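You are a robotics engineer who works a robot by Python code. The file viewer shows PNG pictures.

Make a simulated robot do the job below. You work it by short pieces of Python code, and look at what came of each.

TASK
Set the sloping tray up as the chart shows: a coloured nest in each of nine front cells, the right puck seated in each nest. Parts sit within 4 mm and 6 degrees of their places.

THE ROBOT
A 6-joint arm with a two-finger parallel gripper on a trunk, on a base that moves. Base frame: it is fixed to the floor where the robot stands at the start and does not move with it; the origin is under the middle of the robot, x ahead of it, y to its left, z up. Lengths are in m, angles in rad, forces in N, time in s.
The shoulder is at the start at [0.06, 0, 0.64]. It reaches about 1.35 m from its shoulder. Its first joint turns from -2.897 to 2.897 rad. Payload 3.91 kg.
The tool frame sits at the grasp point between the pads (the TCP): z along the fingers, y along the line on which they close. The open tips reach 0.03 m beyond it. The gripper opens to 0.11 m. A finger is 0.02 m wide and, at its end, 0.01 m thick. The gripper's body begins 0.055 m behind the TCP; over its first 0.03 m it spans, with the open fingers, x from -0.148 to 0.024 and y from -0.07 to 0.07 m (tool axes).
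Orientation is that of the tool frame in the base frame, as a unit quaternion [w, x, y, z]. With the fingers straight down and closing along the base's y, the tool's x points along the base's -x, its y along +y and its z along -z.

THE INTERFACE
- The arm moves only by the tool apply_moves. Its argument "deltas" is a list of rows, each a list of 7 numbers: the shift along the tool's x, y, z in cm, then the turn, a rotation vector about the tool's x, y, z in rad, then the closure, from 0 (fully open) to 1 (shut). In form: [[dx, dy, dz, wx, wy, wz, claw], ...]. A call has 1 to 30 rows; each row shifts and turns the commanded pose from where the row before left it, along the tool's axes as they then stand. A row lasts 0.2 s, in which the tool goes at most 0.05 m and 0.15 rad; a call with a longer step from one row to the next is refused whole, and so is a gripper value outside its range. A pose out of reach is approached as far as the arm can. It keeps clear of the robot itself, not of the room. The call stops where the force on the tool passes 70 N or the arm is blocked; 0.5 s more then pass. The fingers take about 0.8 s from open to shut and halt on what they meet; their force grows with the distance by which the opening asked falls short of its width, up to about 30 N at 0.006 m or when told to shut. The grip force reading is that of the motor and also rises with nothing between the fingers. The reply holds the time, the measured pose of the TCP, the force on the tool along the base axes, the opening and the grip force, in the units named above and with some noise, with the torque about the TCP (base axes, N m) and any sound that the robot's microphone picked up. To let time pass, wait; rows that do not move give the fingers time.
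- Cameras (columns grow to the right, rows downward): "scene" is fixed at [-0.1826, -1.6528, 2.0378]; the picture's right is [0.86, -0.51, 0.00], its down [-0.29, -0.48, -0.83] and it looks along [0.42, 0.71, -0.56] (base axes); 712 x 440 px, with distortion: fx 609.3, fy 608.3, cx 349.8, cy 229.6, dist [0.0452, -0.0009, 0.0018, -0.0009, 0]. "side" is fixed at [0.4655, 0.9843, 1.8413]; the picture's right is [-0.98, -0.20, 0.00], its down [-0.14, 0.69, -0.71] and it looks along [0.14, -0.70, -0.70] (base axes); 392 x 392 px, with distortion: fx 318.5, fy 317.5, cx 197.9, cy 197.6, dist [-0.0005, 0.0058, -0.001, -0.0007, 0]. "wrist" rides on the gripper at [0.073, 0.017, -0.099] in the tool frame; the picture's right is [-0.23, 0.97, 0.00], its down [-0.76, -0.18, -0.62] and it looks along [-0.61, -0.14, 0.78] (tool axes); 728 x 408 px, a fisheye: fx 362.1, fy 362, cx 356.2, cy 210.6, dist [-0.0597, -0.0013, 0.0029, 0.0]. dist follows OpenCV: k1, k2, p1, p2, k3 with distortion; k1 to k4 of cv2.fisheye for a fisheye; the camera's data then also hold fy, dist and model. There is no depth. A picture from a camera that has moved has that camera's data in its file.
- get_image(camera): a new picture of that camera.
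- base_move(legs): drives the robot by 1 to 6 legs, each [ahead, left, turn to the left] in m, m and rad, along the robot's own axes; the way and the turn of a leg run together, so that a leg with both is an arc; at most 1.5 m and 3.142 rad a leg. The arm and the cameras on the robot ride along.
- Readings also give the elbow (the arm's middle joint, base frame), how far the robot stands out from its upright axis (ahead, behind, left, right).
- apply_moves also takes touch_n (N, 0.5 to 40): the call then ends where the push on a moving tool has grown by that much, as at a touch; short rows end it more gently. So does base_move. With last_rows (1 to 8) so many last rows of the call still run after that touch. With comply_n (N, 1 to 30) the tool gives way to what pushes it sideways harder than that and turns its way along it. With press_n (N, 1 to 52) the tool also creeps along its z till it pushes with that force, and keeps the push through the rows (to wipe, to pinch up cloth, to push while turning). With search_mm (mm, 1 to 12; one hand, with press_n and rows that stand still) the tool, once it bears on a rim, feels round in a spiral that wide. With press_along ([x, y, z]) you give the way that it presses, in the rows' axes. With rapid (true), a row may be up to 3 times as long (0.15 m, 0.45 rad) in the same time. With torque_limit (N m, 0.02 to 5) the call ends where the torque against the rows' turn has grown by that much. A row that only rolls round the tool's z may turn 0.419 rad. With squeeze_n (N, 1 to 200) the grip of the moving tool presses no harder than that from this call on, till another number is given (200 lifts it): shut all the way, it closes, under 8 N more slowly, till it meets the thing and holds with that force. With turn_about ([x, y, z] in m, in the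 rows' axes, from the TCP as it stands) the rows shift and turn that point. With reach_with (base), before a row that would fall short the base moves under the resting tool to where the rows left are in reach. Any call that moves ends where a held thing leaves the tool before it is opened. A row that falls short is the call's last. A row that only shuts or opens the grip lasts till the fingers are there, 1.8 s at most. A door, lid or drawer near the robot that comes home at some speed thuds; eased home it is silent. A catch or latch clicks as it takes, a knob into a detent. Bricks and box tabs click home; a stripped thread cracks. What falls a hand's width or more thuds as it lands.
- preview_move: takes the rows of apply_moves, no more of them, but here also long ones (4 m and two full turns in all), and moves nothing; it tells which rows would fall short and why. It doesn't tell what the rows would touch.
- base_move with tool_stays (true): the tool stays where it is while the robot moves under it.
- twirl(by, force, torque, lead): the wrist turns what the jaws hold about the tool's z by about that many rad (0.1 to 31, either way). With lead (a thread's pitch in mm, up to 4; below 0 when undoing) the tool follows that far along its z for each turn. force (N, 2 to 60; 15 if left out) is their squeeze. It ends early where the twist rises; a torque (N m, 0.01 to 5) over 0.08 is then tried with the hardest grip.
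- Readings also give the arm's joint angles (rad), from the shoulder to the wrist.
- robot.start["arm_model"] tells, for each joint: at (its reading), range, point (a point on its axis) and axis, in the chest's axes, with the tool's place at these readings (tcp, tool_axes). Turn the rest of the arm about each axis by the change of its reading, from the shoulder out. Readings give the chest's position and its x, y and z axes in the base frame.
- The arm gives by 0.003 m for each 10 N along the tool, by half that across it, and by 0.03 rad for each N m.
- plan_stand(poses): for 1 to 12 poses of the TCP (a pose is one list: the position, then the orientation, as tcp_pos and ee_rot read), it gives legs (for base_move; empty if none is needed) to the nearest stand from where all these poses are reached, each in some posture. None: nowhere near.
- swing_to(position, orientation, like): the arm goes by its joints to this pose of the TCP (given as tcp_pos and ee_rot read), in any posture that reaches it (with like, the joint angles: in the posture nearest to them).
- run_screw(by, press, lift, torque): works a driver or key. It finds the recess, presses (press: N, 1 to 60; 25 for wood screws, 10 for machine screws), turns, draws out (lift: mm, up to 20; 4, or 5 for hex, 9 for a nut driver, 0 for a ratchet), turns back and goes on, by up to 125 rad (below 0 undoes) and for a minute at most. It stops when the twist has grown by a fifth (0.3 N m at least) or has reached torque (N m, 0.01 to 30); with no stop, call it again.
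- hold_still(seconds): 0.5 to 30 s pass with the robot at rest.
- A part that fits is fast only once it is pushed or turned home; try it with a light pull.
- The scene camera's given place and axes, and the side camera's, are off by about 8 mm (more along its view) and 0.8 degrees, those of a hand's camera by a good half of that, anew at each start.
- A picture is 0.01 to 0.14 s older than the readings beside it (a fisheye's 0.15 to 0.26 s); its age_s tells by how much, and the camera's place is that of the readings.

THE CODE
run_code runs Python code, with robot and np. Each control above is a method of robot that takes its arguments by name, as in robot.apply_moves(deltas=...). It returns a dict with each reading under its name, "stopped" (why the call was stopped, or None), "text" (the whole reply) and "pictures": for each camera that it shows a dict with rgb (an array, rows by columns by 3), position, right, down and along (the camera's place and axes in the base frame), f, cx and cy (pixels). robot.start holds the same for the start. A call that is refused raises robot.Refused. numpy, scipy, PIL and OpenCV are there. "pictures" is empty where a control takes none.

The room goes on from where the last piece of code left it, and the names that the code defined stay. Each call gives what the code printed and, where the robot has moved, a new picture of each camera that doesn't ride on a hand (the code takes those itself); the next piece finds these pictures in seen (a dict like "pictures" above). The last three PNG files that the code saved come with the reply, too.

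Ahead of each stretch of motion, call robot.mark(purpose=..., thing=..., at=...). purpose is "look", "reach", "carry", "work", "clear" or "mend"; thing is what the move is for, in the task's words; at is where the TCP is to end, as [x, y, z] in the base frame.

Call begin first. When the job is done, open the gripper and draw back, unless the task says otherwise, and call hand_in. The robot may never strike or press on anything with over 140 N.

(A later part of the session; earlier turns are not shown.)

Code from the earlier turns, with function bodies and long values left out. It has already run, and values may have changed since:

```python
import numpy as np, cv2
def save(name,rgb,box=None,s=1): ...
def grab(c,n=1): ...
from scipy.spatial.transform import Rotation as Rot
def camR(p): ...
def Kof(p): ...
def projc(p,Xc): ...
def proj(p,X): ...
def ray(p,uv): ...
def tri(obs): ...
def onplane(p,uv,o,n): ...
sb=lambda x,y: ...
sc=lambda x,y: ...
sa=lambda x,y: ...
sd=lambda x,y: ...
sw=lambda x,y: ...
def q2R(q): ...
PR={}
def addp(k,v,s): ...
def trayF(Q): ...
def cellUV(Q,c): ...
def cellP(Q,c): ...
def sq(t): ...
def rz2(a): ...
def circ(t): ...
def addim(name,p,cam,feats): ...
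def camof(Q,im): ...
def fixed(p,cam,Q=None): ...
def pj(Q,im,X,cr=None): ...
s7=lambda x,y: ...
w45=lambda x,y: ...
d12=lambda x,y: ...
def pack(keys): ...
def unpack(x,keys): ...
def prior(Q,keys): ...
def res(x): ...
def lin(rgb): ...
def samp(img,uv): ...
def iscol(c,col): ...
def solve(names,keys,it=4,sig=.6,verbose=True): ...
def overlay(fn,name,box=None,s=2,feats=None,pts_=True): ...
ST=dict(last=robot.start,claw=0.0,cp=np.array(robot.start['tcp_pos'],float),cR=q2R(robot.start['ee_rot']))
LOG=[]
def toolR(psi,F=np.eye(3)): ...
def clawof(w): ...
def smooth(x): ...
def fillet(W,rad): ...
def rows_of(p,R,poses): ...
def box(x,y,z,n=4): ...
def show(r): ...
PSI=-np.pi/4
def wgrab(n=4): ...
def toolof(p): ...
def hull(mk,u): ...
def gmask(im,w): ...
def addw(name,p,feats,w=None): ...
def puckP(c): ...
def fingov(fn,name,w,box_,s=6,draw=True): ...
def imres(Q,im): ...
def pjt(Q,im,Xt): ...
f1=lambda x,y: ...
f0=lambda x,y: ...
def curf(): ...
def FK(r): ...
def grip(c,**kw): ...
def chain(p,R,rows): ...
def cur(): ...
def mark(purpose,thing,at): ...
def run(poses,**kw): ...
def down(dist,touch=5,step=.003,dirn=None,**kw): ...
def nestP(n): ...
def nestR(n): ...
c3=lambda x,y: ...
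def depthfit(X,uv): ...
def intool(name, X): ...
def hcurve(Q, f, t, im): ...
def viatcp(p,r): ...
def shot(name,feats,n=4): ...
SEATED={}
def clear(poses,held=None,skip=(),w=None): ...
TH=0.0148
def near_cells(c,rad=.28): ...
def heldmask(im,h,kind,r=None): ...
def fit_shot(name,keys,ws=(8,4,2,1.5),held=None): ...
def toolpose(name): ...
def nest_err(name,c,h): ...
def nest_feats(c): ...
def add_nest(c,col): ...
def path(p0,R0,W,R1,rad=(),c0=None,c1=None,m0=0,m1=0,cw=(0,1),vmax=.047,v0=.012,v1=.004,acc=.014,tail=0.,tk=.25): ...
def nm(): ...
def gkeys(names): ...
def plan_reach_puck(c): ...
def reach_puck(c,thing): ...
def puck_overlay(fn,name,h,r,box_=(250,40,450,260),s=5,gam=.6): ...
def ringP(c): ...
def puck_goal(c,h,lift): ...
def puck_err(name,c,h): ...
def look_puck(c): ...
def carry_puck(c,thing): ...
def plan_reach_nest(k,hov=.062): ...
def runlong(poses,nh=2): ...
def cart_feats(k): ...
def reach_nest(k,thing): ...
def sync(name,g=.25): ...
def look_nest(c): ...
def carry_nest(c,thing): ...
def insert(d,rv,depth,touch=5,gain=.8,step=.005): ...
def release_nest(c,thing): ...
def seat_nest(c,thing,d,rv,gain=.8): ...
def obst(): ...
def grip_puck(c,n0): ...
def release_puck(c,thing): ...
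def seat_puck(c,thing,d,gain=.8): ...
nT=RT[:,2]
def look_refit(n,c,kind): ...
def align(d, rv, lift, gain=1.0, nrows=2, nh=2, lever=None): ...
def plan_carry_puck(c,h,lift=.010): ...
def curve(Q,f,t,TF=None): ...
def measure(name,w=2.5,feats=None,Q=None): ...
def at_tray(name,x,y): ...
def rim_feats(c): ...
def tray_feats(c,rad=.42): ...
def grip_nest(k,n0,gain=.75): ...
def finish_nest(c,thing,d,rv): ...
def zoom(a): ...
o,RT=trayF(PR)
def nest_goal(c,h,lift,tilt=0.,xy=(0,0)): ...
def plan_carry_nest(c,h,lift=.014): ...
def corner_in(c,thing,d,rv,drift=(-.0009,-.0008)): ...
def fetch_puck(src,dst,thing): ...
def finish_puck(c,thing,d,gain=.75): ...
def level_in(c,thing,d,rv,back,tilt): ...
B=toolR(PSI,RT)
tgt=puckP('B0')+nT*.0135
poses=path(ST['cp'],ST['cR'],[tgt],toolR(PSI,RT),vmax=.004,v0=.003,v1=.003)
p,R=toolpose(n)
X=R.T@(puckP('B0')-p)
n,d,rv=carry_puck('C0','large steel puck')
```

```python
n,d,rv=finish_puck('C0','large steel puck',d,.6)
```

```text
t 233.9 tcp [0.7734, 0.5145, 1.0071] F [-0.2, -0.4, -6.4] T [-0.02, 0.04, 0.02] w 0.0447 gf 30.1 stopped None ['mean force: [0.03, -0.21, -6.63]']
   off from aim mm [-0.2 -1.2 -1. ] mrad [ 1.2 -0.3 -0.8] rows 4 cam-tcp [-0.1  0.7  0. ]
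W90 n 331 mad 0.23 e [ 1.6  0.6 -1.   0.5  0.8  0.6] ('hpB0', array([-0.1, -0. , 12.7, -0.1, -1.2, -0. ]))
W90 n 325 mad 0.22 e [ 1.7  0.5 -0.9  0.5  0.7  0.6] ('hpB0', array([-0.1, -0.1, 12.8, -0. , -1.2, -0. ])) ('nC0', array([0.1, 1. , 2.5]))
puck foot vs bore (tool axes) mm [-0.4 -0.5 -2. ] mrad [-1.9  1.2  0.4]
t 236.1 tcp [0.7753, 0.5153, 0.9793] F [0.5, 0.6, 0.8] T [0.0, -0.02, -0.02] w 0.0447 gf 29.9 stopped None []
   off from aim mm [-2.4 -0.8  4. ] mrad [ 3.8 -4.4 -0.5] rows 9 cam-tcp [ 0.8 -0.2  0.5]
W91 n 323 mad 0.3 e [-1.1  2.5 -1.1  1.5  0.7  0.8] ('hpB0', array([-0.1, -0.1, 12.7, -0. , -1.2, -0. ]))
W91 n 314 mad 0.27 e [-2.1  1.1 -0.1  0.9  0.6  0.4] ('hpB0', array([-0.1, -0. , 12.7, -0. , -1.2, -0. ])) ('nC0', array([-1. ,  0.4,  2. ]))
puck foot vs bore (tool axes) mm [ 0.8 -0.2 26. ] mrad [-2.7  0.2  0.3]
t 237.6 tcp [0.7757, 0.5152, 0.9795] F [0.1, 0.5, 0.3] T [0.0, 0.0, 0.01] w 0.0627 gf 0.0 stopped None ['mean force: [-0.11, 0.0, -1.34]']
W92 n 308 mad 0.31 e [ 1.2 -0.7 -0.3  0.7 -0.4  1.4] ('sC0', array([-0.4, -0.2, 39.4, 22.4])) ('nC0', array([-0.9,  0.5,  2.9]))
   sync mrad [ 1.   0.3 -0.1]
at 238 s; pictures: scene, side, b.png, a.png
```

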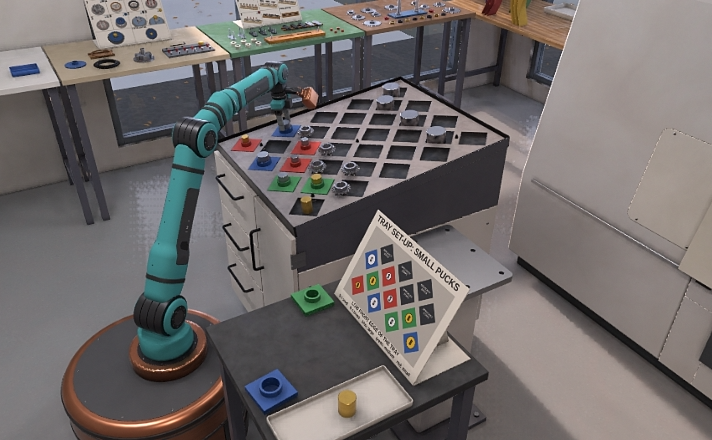

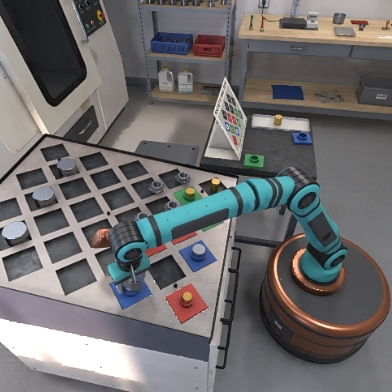

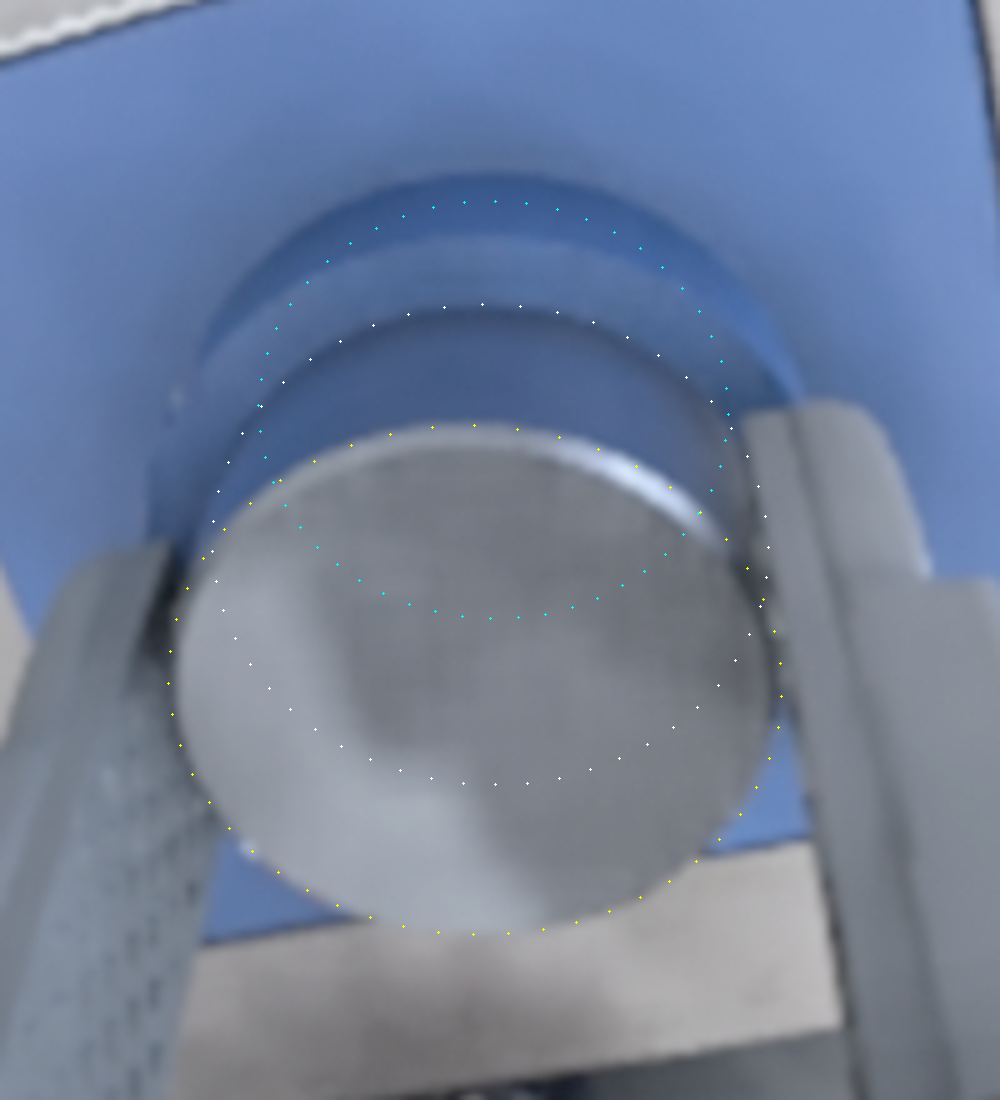

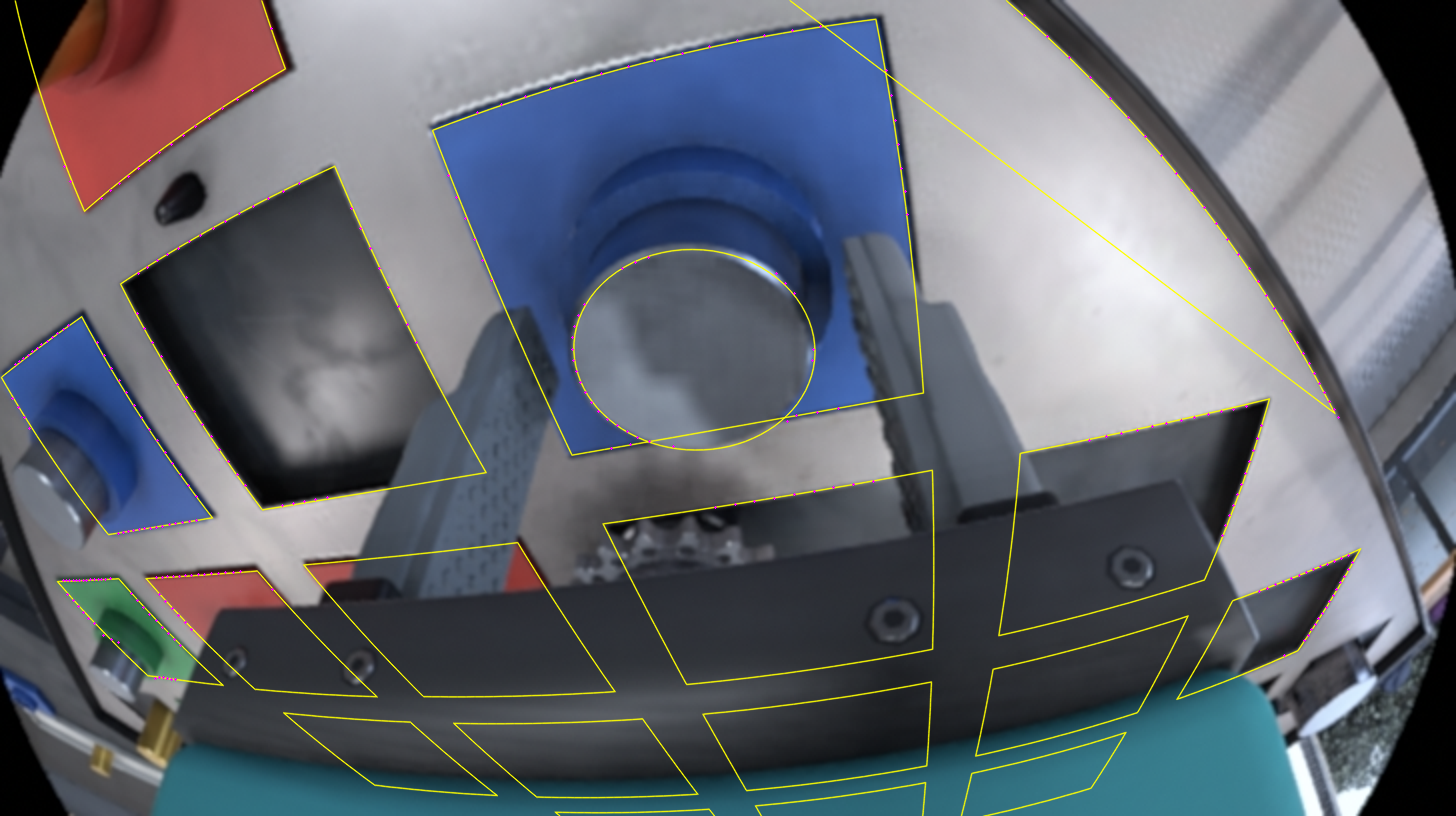

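```python
ST['cp']=ST['cp']-nT*.0035
n=reach_nest('g2','green nest')
n=grip_nest('g2',n)
n,d,rv=carry_nest('B0','green nest')
```

```text
(28, [('nC0', 6), ('g2', 18), ('g2pl', 31), ('chart', 44), ('pA3', 46)])
t 244.4 tcp [0.446, -0.3756, 0.8771] F [0.0, 0.4, 0.7] T [0.0, 0.05, -0.01] w 0.0704 gf 0.0 stopped None ['mean force: [-0.04, 0.23, -0.11]']
   off from aim mm [ 2.9 -0.2 -0.5] mrad [-0.9 -0.3  5.5] rows 30 cam-tcp [-0.5  0.2  0.4]
W93 n 98 mad 0.17 e [-1.3 -0.1  0.9  0.  -0.1 -0.6]
W93 n 98 mad 0.16 e [-1.2 -0.3  0.   0.  -0.1 -0.6] ('g2', array([ 443.1, -375.3,    7.7]))
nest in tool mm [ 0.9 -3.  60.8] tool-aim [ 3.  -0.7 -1.2] mrad [-2.3  0.3  6.7]
t 246.4 tcp [0.4432, -0.374, 0.8518] F [-0.3, 0.2, 0.9] T [-0.14, -0.06, -0.06] w 0.0491 gf 30.0 stopped None ['mean force: [-0.36, -0.08, 0.39]']
   off from aim mm [0.1 1.3 2.2] mrad [ 2.4  1.  -1.2] rows 5 cam-tcp [ 1.2 -0.5  1.9]
W94 n 81 mad 0.2 e [ 0. -0. -0.  0. -0. -0.] ('hg2', array([-0.5, -0.1, 35.2, -0.1,  0.4, -1.5]))
   sync mrad [ 1.2  1.9 -1.6]
(26, [('screw', 10), ('chart', 23), ('teethD0', 33), ('sprD0', 47), ('sA2', 48)])
t 253.0 tcp [0.6835, 0.4238, 0.9774] F [0.6, -0.8, -2.0] T [0.01, 0.05, -0.02] w 0.0491 gf 30.1 stopped None ['mean force: [-0.02, 0.13, -2.36]']
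   off from aim mm [-2.1 -1.2 -1.1] mrad [-2.5 -1.1  2.9] rows 28 cam-tcp [-0.2  0.6  0.5]
W95 n 317 mad 0.21 e [ 1.5  0.9 -2.1  1.1  0.8  0. ] ('hg2', array([-0.7, -0.1, 35.4, -2.4, -3.5, -3.2]))
nest underside vs cell (tool axes) mm [ -1.7  -2.8 -12.5] mrad [ 42.  -50.2  -3.8]
at 253 s; pictures: scene, side, c.png, a.png
```

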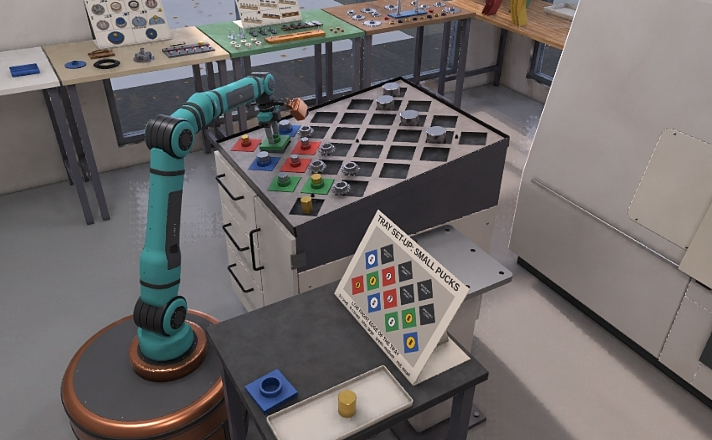

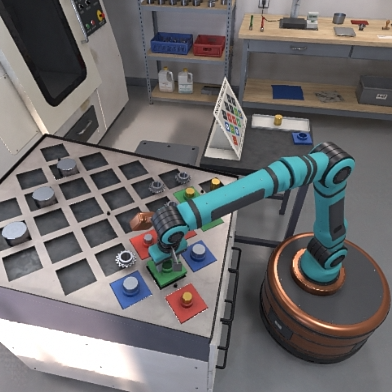

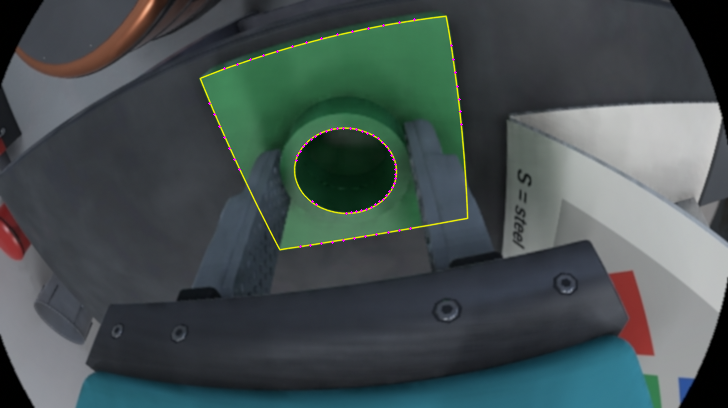

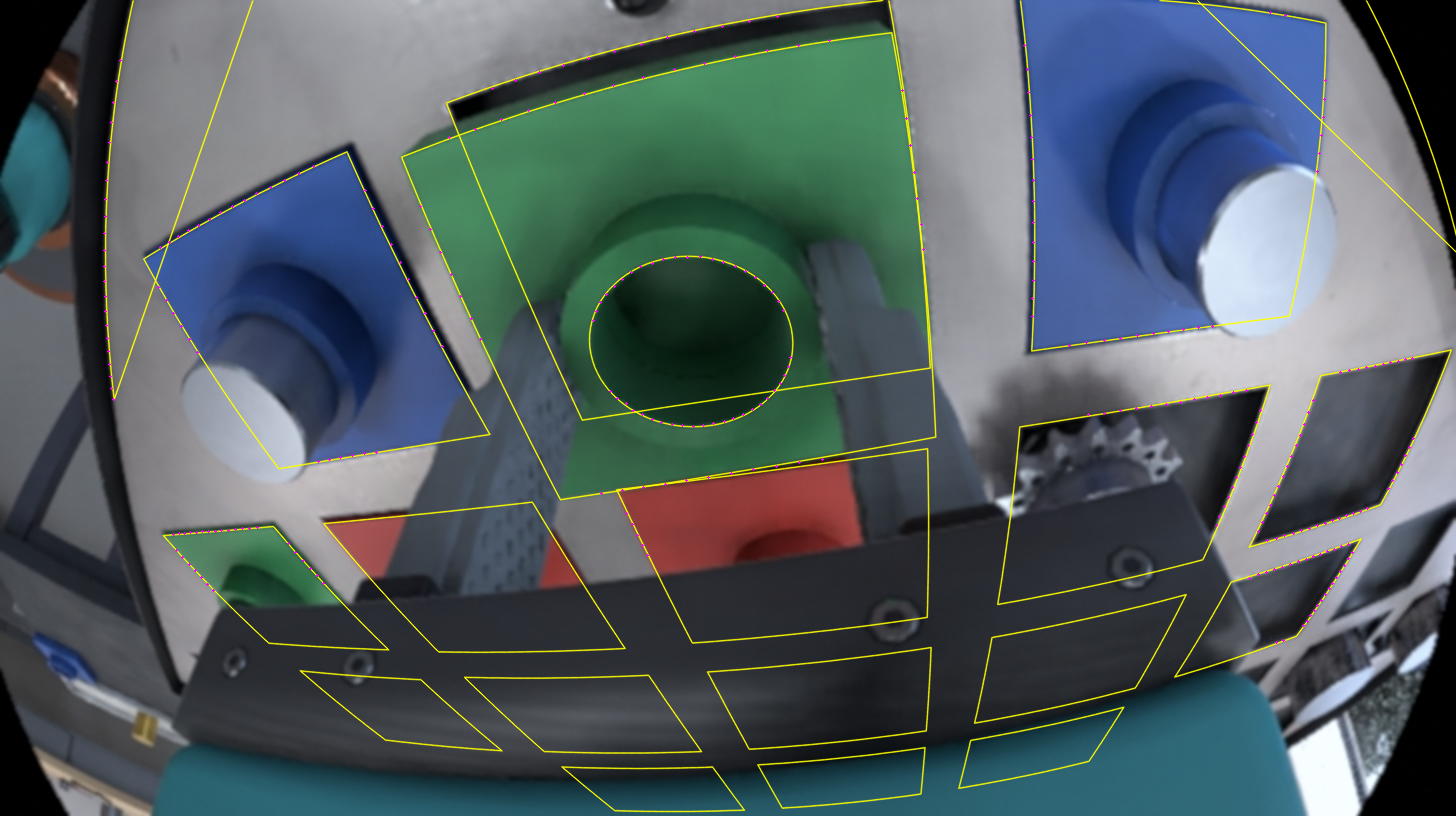

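```python
def corner_in(c,thing,d,rv,drift=(-.0006,-.0004)):
    o,RT=trayF(PR); B=toolR(PSI,RT); h=ST['held'][0]; v=PR[h]; Rh=Rot.from_rotvec(v[3:]).as_matrix(); L=ST['cR']@(v[:3]+Rh[:,2]*TH)
    dr=np.r_[drift,0]; mm=lambda *a:np.array(a)/1000; P1=mm(-1.5,-1.5,-1.5)-dr*.5; k=max(1,int(np.ceil((P1[2]-d[2])/.0048)))
    seq=[(d+(P1-d)*(i+1)/k,0) for i in range(k)]+[(mm(.1,.1,-.8)-dr*.8,0),(mm(1.3,1.2,0)-dr,0),(mm(1.2,1.1,2.5)-dr,0),(mm(.8,.7,5)-dr,.35),(mm(.5,.5,7.5)-dr,.75),(mm(.3,.3,10)-dr,1),(mm(.2,.2,13.5)-dr,1),(mm(.2,.2,17.5)-dr,1)]
    poses=[]
    for x,f in seq:
        w=-np.array(rv)*[f,f,float(abs(rv[2])>.0035)]; dR=B@Rot.from_rotvec(w).as_matrix()@B.T
        poses.append((ST['cp']+B@(x-d)+L-dR@L,dR@ST['cR'],ST['claw']))
    r=run(poses,touch_n=9); ST['poses']=poses; n,d,rv=look_nest(c)
    if d[2]>.0118 and np.abs(rv[:2]).max()<.02:
        n=release_nest(c,thing)
        if not r['stopped']: ST['cp']=ST['cp']-nT*.004
        return n,d,rv
    print('NOT HOME'); return n,d,rv
n,d,rv=corner_in('B0','green nest',d,rv)
```

```text
t 256.1 tcp [0.6891, 0.4237, 0.9526] F [-0.8, -0.8, -0.7] T [0.02, -0.05, 0.0] w 0.0491 gf 29.9 stopped stopped in row 11: the force on the tool changed by as much as was asked; the commanded pose now lies on the row's line, as far along as the tool got []
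   off from aim mm [-0.5 -2.2 -0.9] mrad [-2.7 -6.7 -3.8] rows 11 cam-tcp [0.9 0.2 0.9]
W96 n 289 mad 0.22 e [ 2.   1.6 -1.2  0.   0.7  0.5] ('hg2', array([-0.7, -0.1, 35.4, -3.9,  3.3, -3.3]))
nest underside vs cell (tool axes) mm [ 0.2  0.1 12.7] mrad [-2.3  3.8  5.3]
t 256.7 tcp [0.6872, 0.4238, 0.9518] F [-0.3, 0.2, -0.3] T [0.04, 0.01, -0.01] w 0.0662 gf 0.0 stopped None ['mean force: [-0.08, 0.13, -0.12]']
W97 n 285 mad 0.21 e [ 1.6  0.5 -1.6  0.9  0.6  0.6] ('nB0', array([-0. ,  0. , -6.9])) ('tz', array([1.7]))
   sync mrad [-2.9 -4.7 -3.6]
at 257 s; pictures: scene, side, a.png
```

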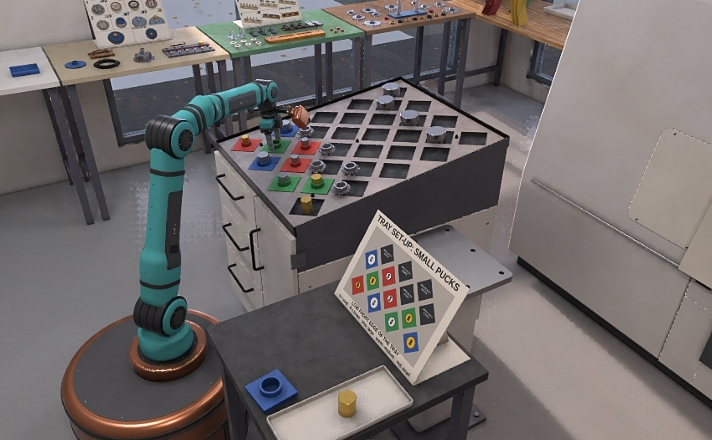

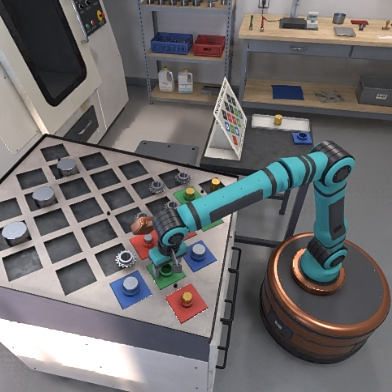

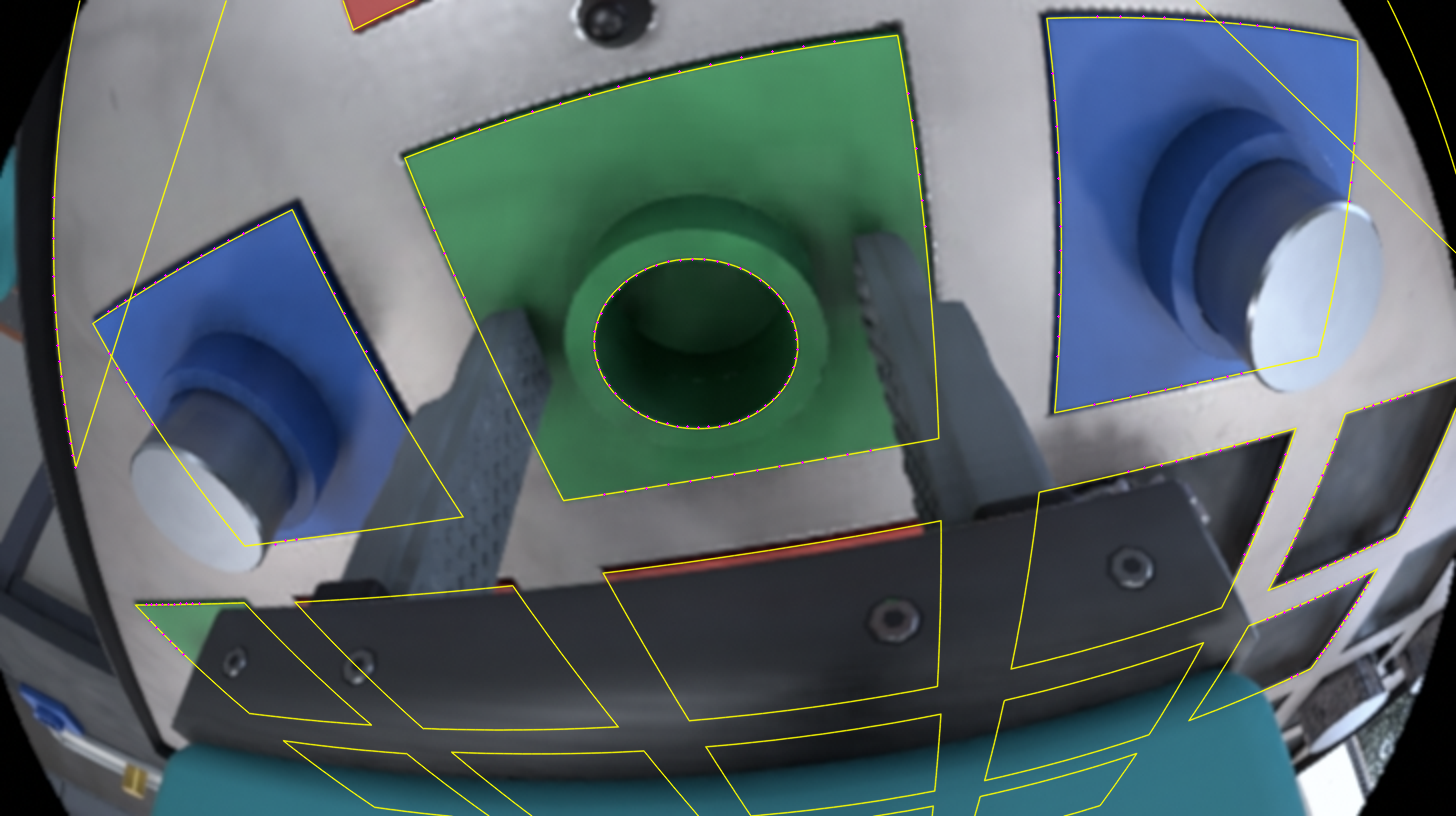

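```python
n,d,rv=fetch_puck('A3','B0','medium brass puck')
```

```text
(20, [('nB0', 7), ('pA3', 10), ('screw', 20), ('sB1', 34), ('sA2', 35)])
t 261.9 tcp [0.5994, -0.0355, 0.9531] F [-0.1, 0.3, 0.1] T [0.02, 0.03, -0.02] w 0.0584 gf 0.0 stopped None []
   off from aim mm [ 3.5 -0.3  1. ] mrad [-0.3 -5.5  4.4] rows 21 cam-tcp [ 0.3 -0.4  0.4]
W98 n 234 mad 0.29 e [ 1.2  2.3 -1.7 -0.7 -0.4  0.5]
W98 n 233 mad 0.24 e [ 0.5  2.6 -1.9 -0.6 -0.2  0.6] ('pA3', array([-0.9, -4.1, 35.1, 17.6]))
puck top in tool mm [ 2.  -1.1 14.3] axis [ 0.0012 -0.0027  1.    ]
t 262.4 tcp [0.5993, -0.0353, 0.9531] F [0.5, -0.4, 0.2] T [0.0, -0.07, 0.04] w 0.0362 gf 29.8 stopped None ['mean force: [-0.18, 0.49, 0.22]']
W99 n 214 mad 0.26 e [ 0.8  3.4 -1.7  0.1  0.5  0.6] ('hpA3', array([ 2.9,  0.1, 13.6,  0.1,  0.9,  0. ]))
   sync mrad [ 1.5 -2.2  3.1]
(21, [('sB1', 26), ('sA2', 26), ('screw', 30), ('sB2', 41), ('sA1', 42)])
t 267.6 tcp [0.6834, 0.4226, 1.0045] F [-0.3, -0.2, -4.7] T [-0.05, 0.03, 0.0] w 0.0362 gf 30.3 stopped None ['mean force: [0.06, 0.02, -5.03]']
   off from aim mm [-1.1  0.5 -1. ] mrad [-1.  -1.4  4.6] rows 23 cam-tcp [ 0.1 -0.7  1.4]
W100 n 323 mad 0.18 e [ 2.6  1.  -1.6  0.5  0.9  0.4] ('hpA3', array([ 2.6,  0. , 14.1,  0. ,  1.1,  0. ]))
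W100 n 324 mad 0.17 e [ 2.8  1.1 -1.5  0.5  0.8  0.5] ('hpA3', array([ 2.6, -0. , 14.3,  0.1,  1.2,  0. ])) ('nB0', array([ 0.1, -0.1, -6.1]))
puck foot vs bore (tool axes) mm [ 1.6  0.1 -8. ] mrad [-1.5  1.5 -3. ]
at 268 s; pictures: scene, side, a.png, c.png, b.png
```

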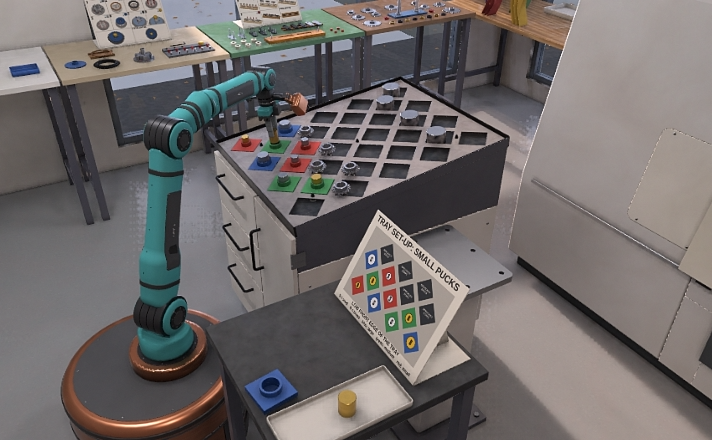

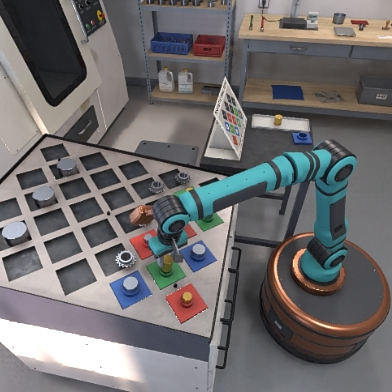

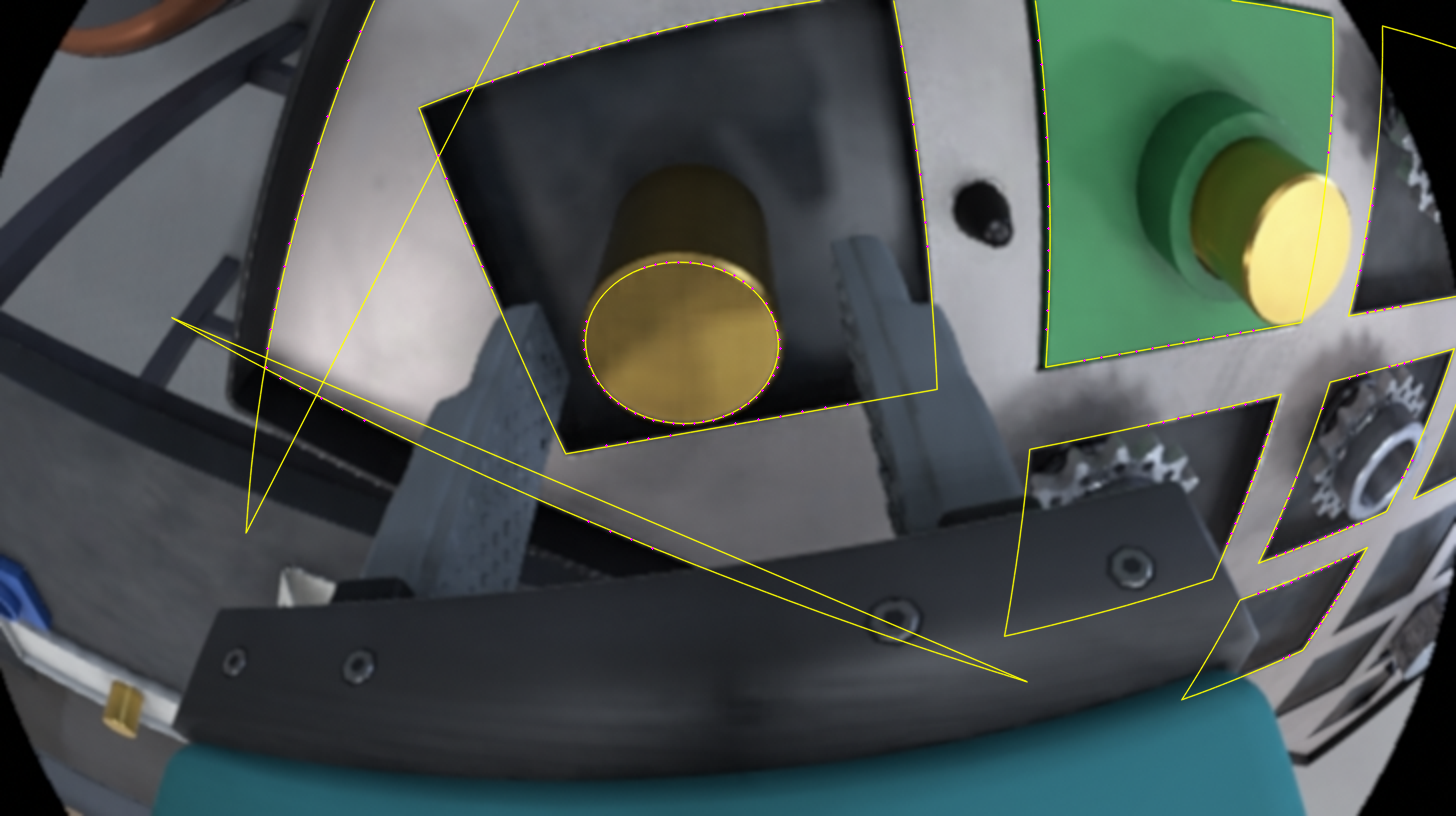

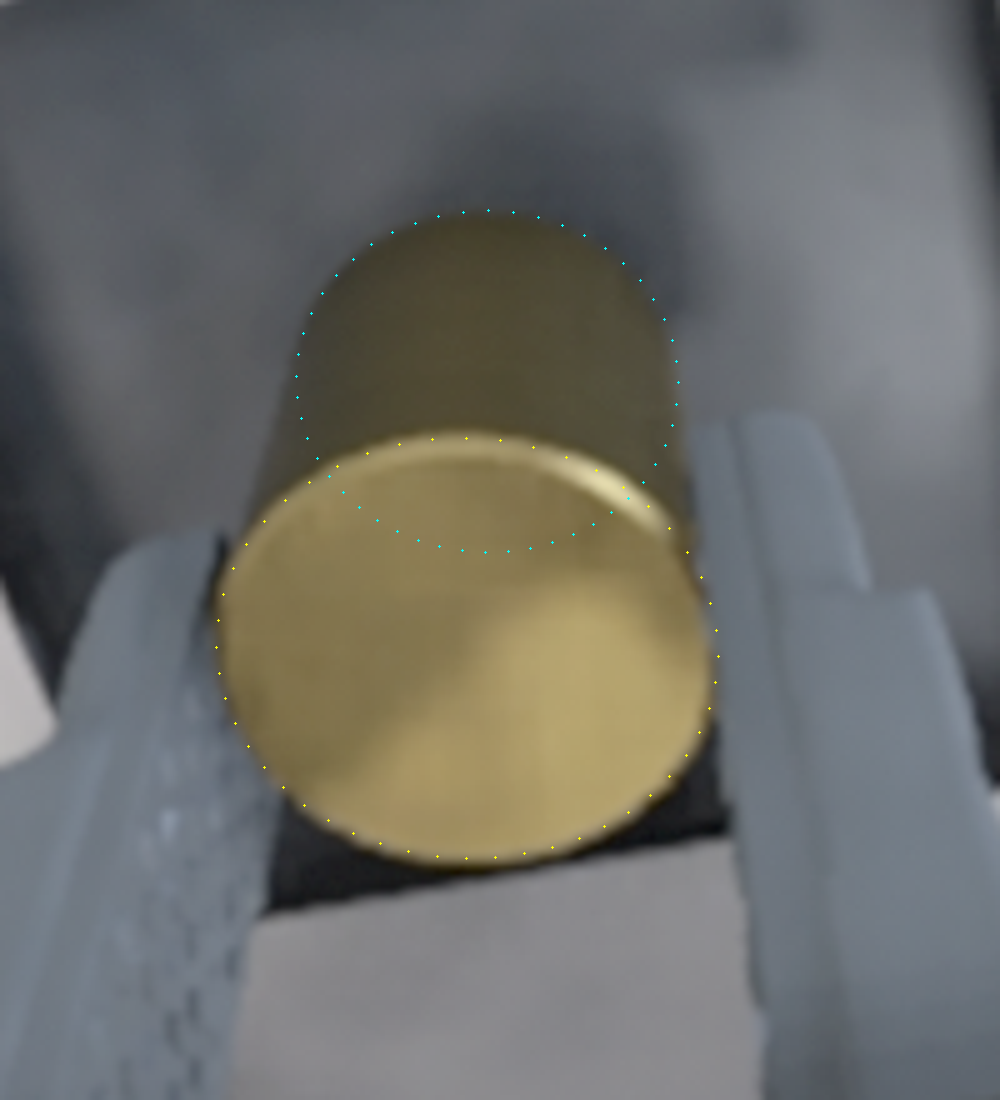

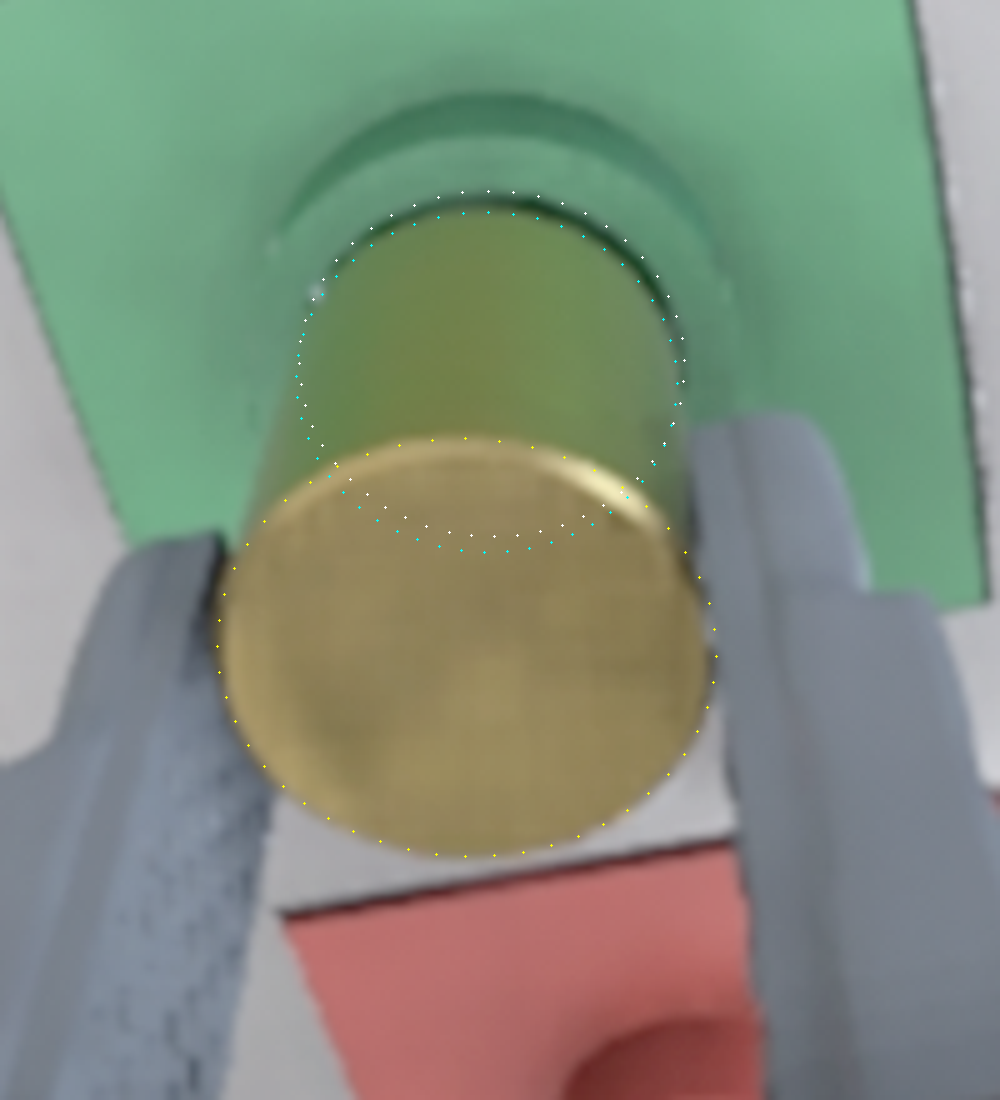

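```python
n,d,rv=finish_puck('B0','medium brass puck',d,.5)
if 'B0' in SEATED and not LOG[-2][2]['stopped']: ST['cp']=ST['cp']-nT*.0035
```

```text
t 268.6 tcp [0.6824, 0.4221, 0.9996] F [0.5, -0.5, -4.1] T [-0.01, 0.02, -0.01] w 0.0362 gf 30.1 stopped None ['mean force: [-0.05, 0.1, -4.31]']
   off from aim mm [-3.4  0.6  0.1] mrad [-1.  -2.   3.3] rows 4 cam-tcp [-1.6  1.6  0.2]
W101 n 321 mad 0.18 e [ 2.6  1.5 -0.8  1.   0.3 -0.6] ('hpA3', array([ 2.6,  0. , 14.1,  0. ,  1.1,  0. ]))
W101 n 321 mad 0.17 e [ 2.6  1.5 -0.8  1.   0.3 -0.6] ('hpA3', array([ 2.6, -0. , 14.1,  0.1,  1.1,  0. ])) ('nB0', array([ 0.1, -0. , -6. ]))
puck foot vs bore (tool axes) mm [ 1.  -0.4 -2.9] mrad [-1.4  1.4 -3.1]
t 271.3 tcp [0.689, 0.42, 0.9699] F [-0.2, 1.0, -3.4] T [-0.01, 0.04, -0.06] w 0.0362 gf 30.1 stopped stopped in row 9: the force on the tool changed by as much as was asked; the commanded pose now lies on the row's line, as far along as the tool got []
   off from aim mm [-1.2 -1.2  0.3] mrad [-0.8 -1.4  4.3] rows 9 cam-tcp [1.1 0.9 0.7]
W102 n 294 mad 0.26 e [ 1.   2.4 -2.2  0.5  0.9  0.8] ('hpA3', array([ 2.6,  0. , 14. ,  0.1,  1.1,  0. ]))
W102 n 293 mad 0.21 e [ 1.8  2.4 -1.7  0.4  0.5  0.8] ('hpA3', array([ 2.6, -0. , 14. ,  0.1,  1.1,  0. ])) ('nB0', array([-0.2, -0.6, -3.8]))
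puck foot vs bore (tool axes) mm [-0.5  0.  26. ] mrad [ 0.1  1.6 -2.8]
t 271.8 tcp [0.6883, 0.4198, 0.9694] F [-0.8, 0.0, -0.5] T [0.02, 0.0, 0.0] w 0.0539 gf 0.0 stopped None ['mean force: [-0.61, 0.2, -1.27]']
W103 n 306 mad 0.18 e [ 3.   1.4 -0.9  0.2  0.3  1.4] ('sB0', array([ 0.1, -0.9, 41.1, 18.1])) ('nB0', array([-0.2, -0.6, -3.7]))
   sync mrad [0.6 1.3 2.7]
at 272 s; pictures: scene, side, b.png, a.png
```

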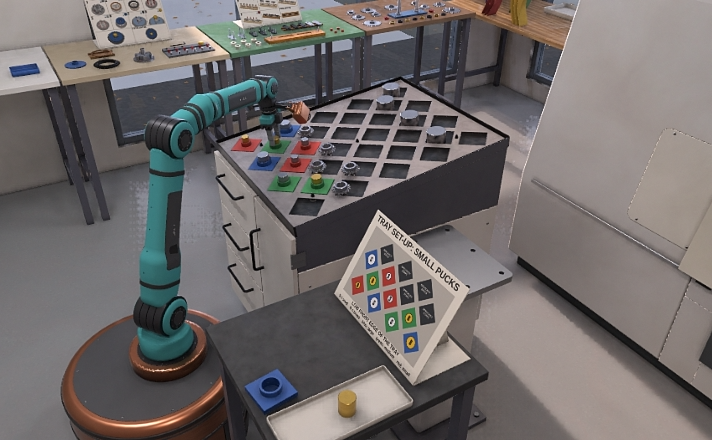

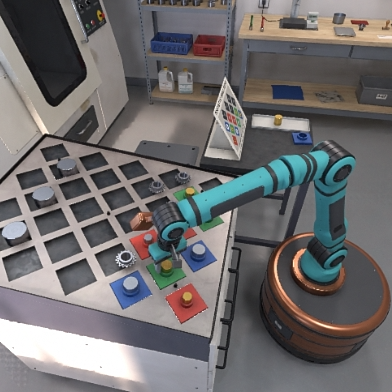

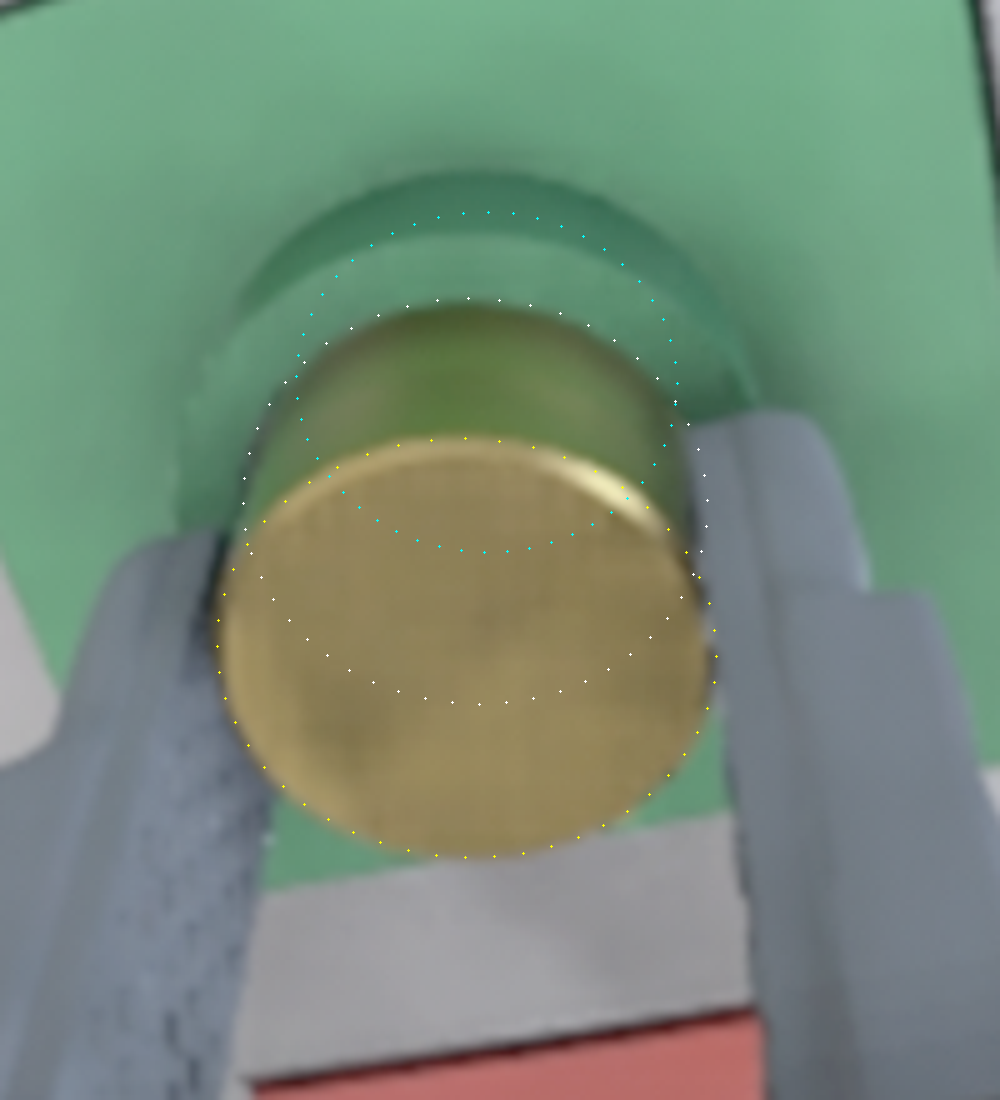

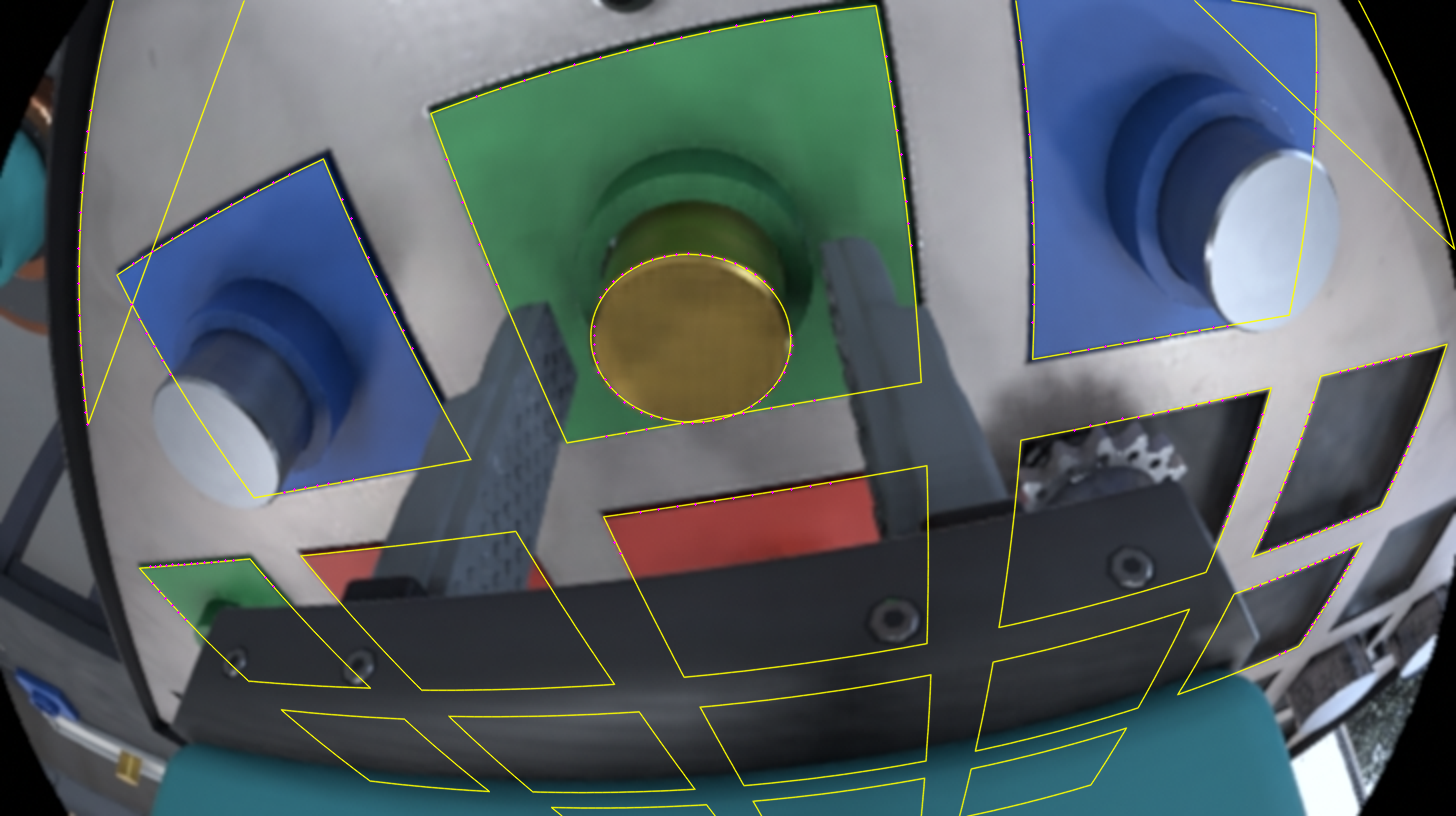

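```python
import inspect
n=reach_nest('b2','blue nest')
```

```text
(32, [('nB0', 10), ('b2', 18), ('b2pl', 31), ('screw', 57), ('nA1', 61)])
split 34
t 278.8 tcp [0.191, -0.6343, 0.901] F [0.1, 1.2, 0.8] T [-0.04, -0.02, 0.03] w 0.0799 gf 0.1 stopped None []
   off from aim mm [-0.2  0.5  2.2] mrad [-0.1 -3.  -0.5] rows 29 cam-tcp [0.7 0.6 0.4]
t 279.9 tcp [0.1912, -0.6368, 0.8787] F [-0.3, -0.3, 0.8] T [-0.02, -0.02, 0.05] w 0.0799 gf 0.0 stopped None ['mean force: [-0.29, -0.1, -0.05]']
   off from aim mm [ 0.9 -0.1  1.1] mrad [ 2.7 -1.7  2.1] rows 5 cam-tcp [-0.6  0.3 -0.1]
W104 n 106 mad 0.19 e [-0.9  0.6  0.6 -0.7 -0.2  0.2]
W104 n 104 mad 0.18 e [-0.8  0.3 -0.1 -0.3 -0.1  0.3] ('b2', array([ 190.6, -636.6,  125. ]))
nest in tool mm [ 0.5 -0.5 63.4] tool-aim [ 0.7 -0.5  1.4] mrad [ 2.8 -2.6  3.5]
at 280 s; pictures: scene, side, a.png
```

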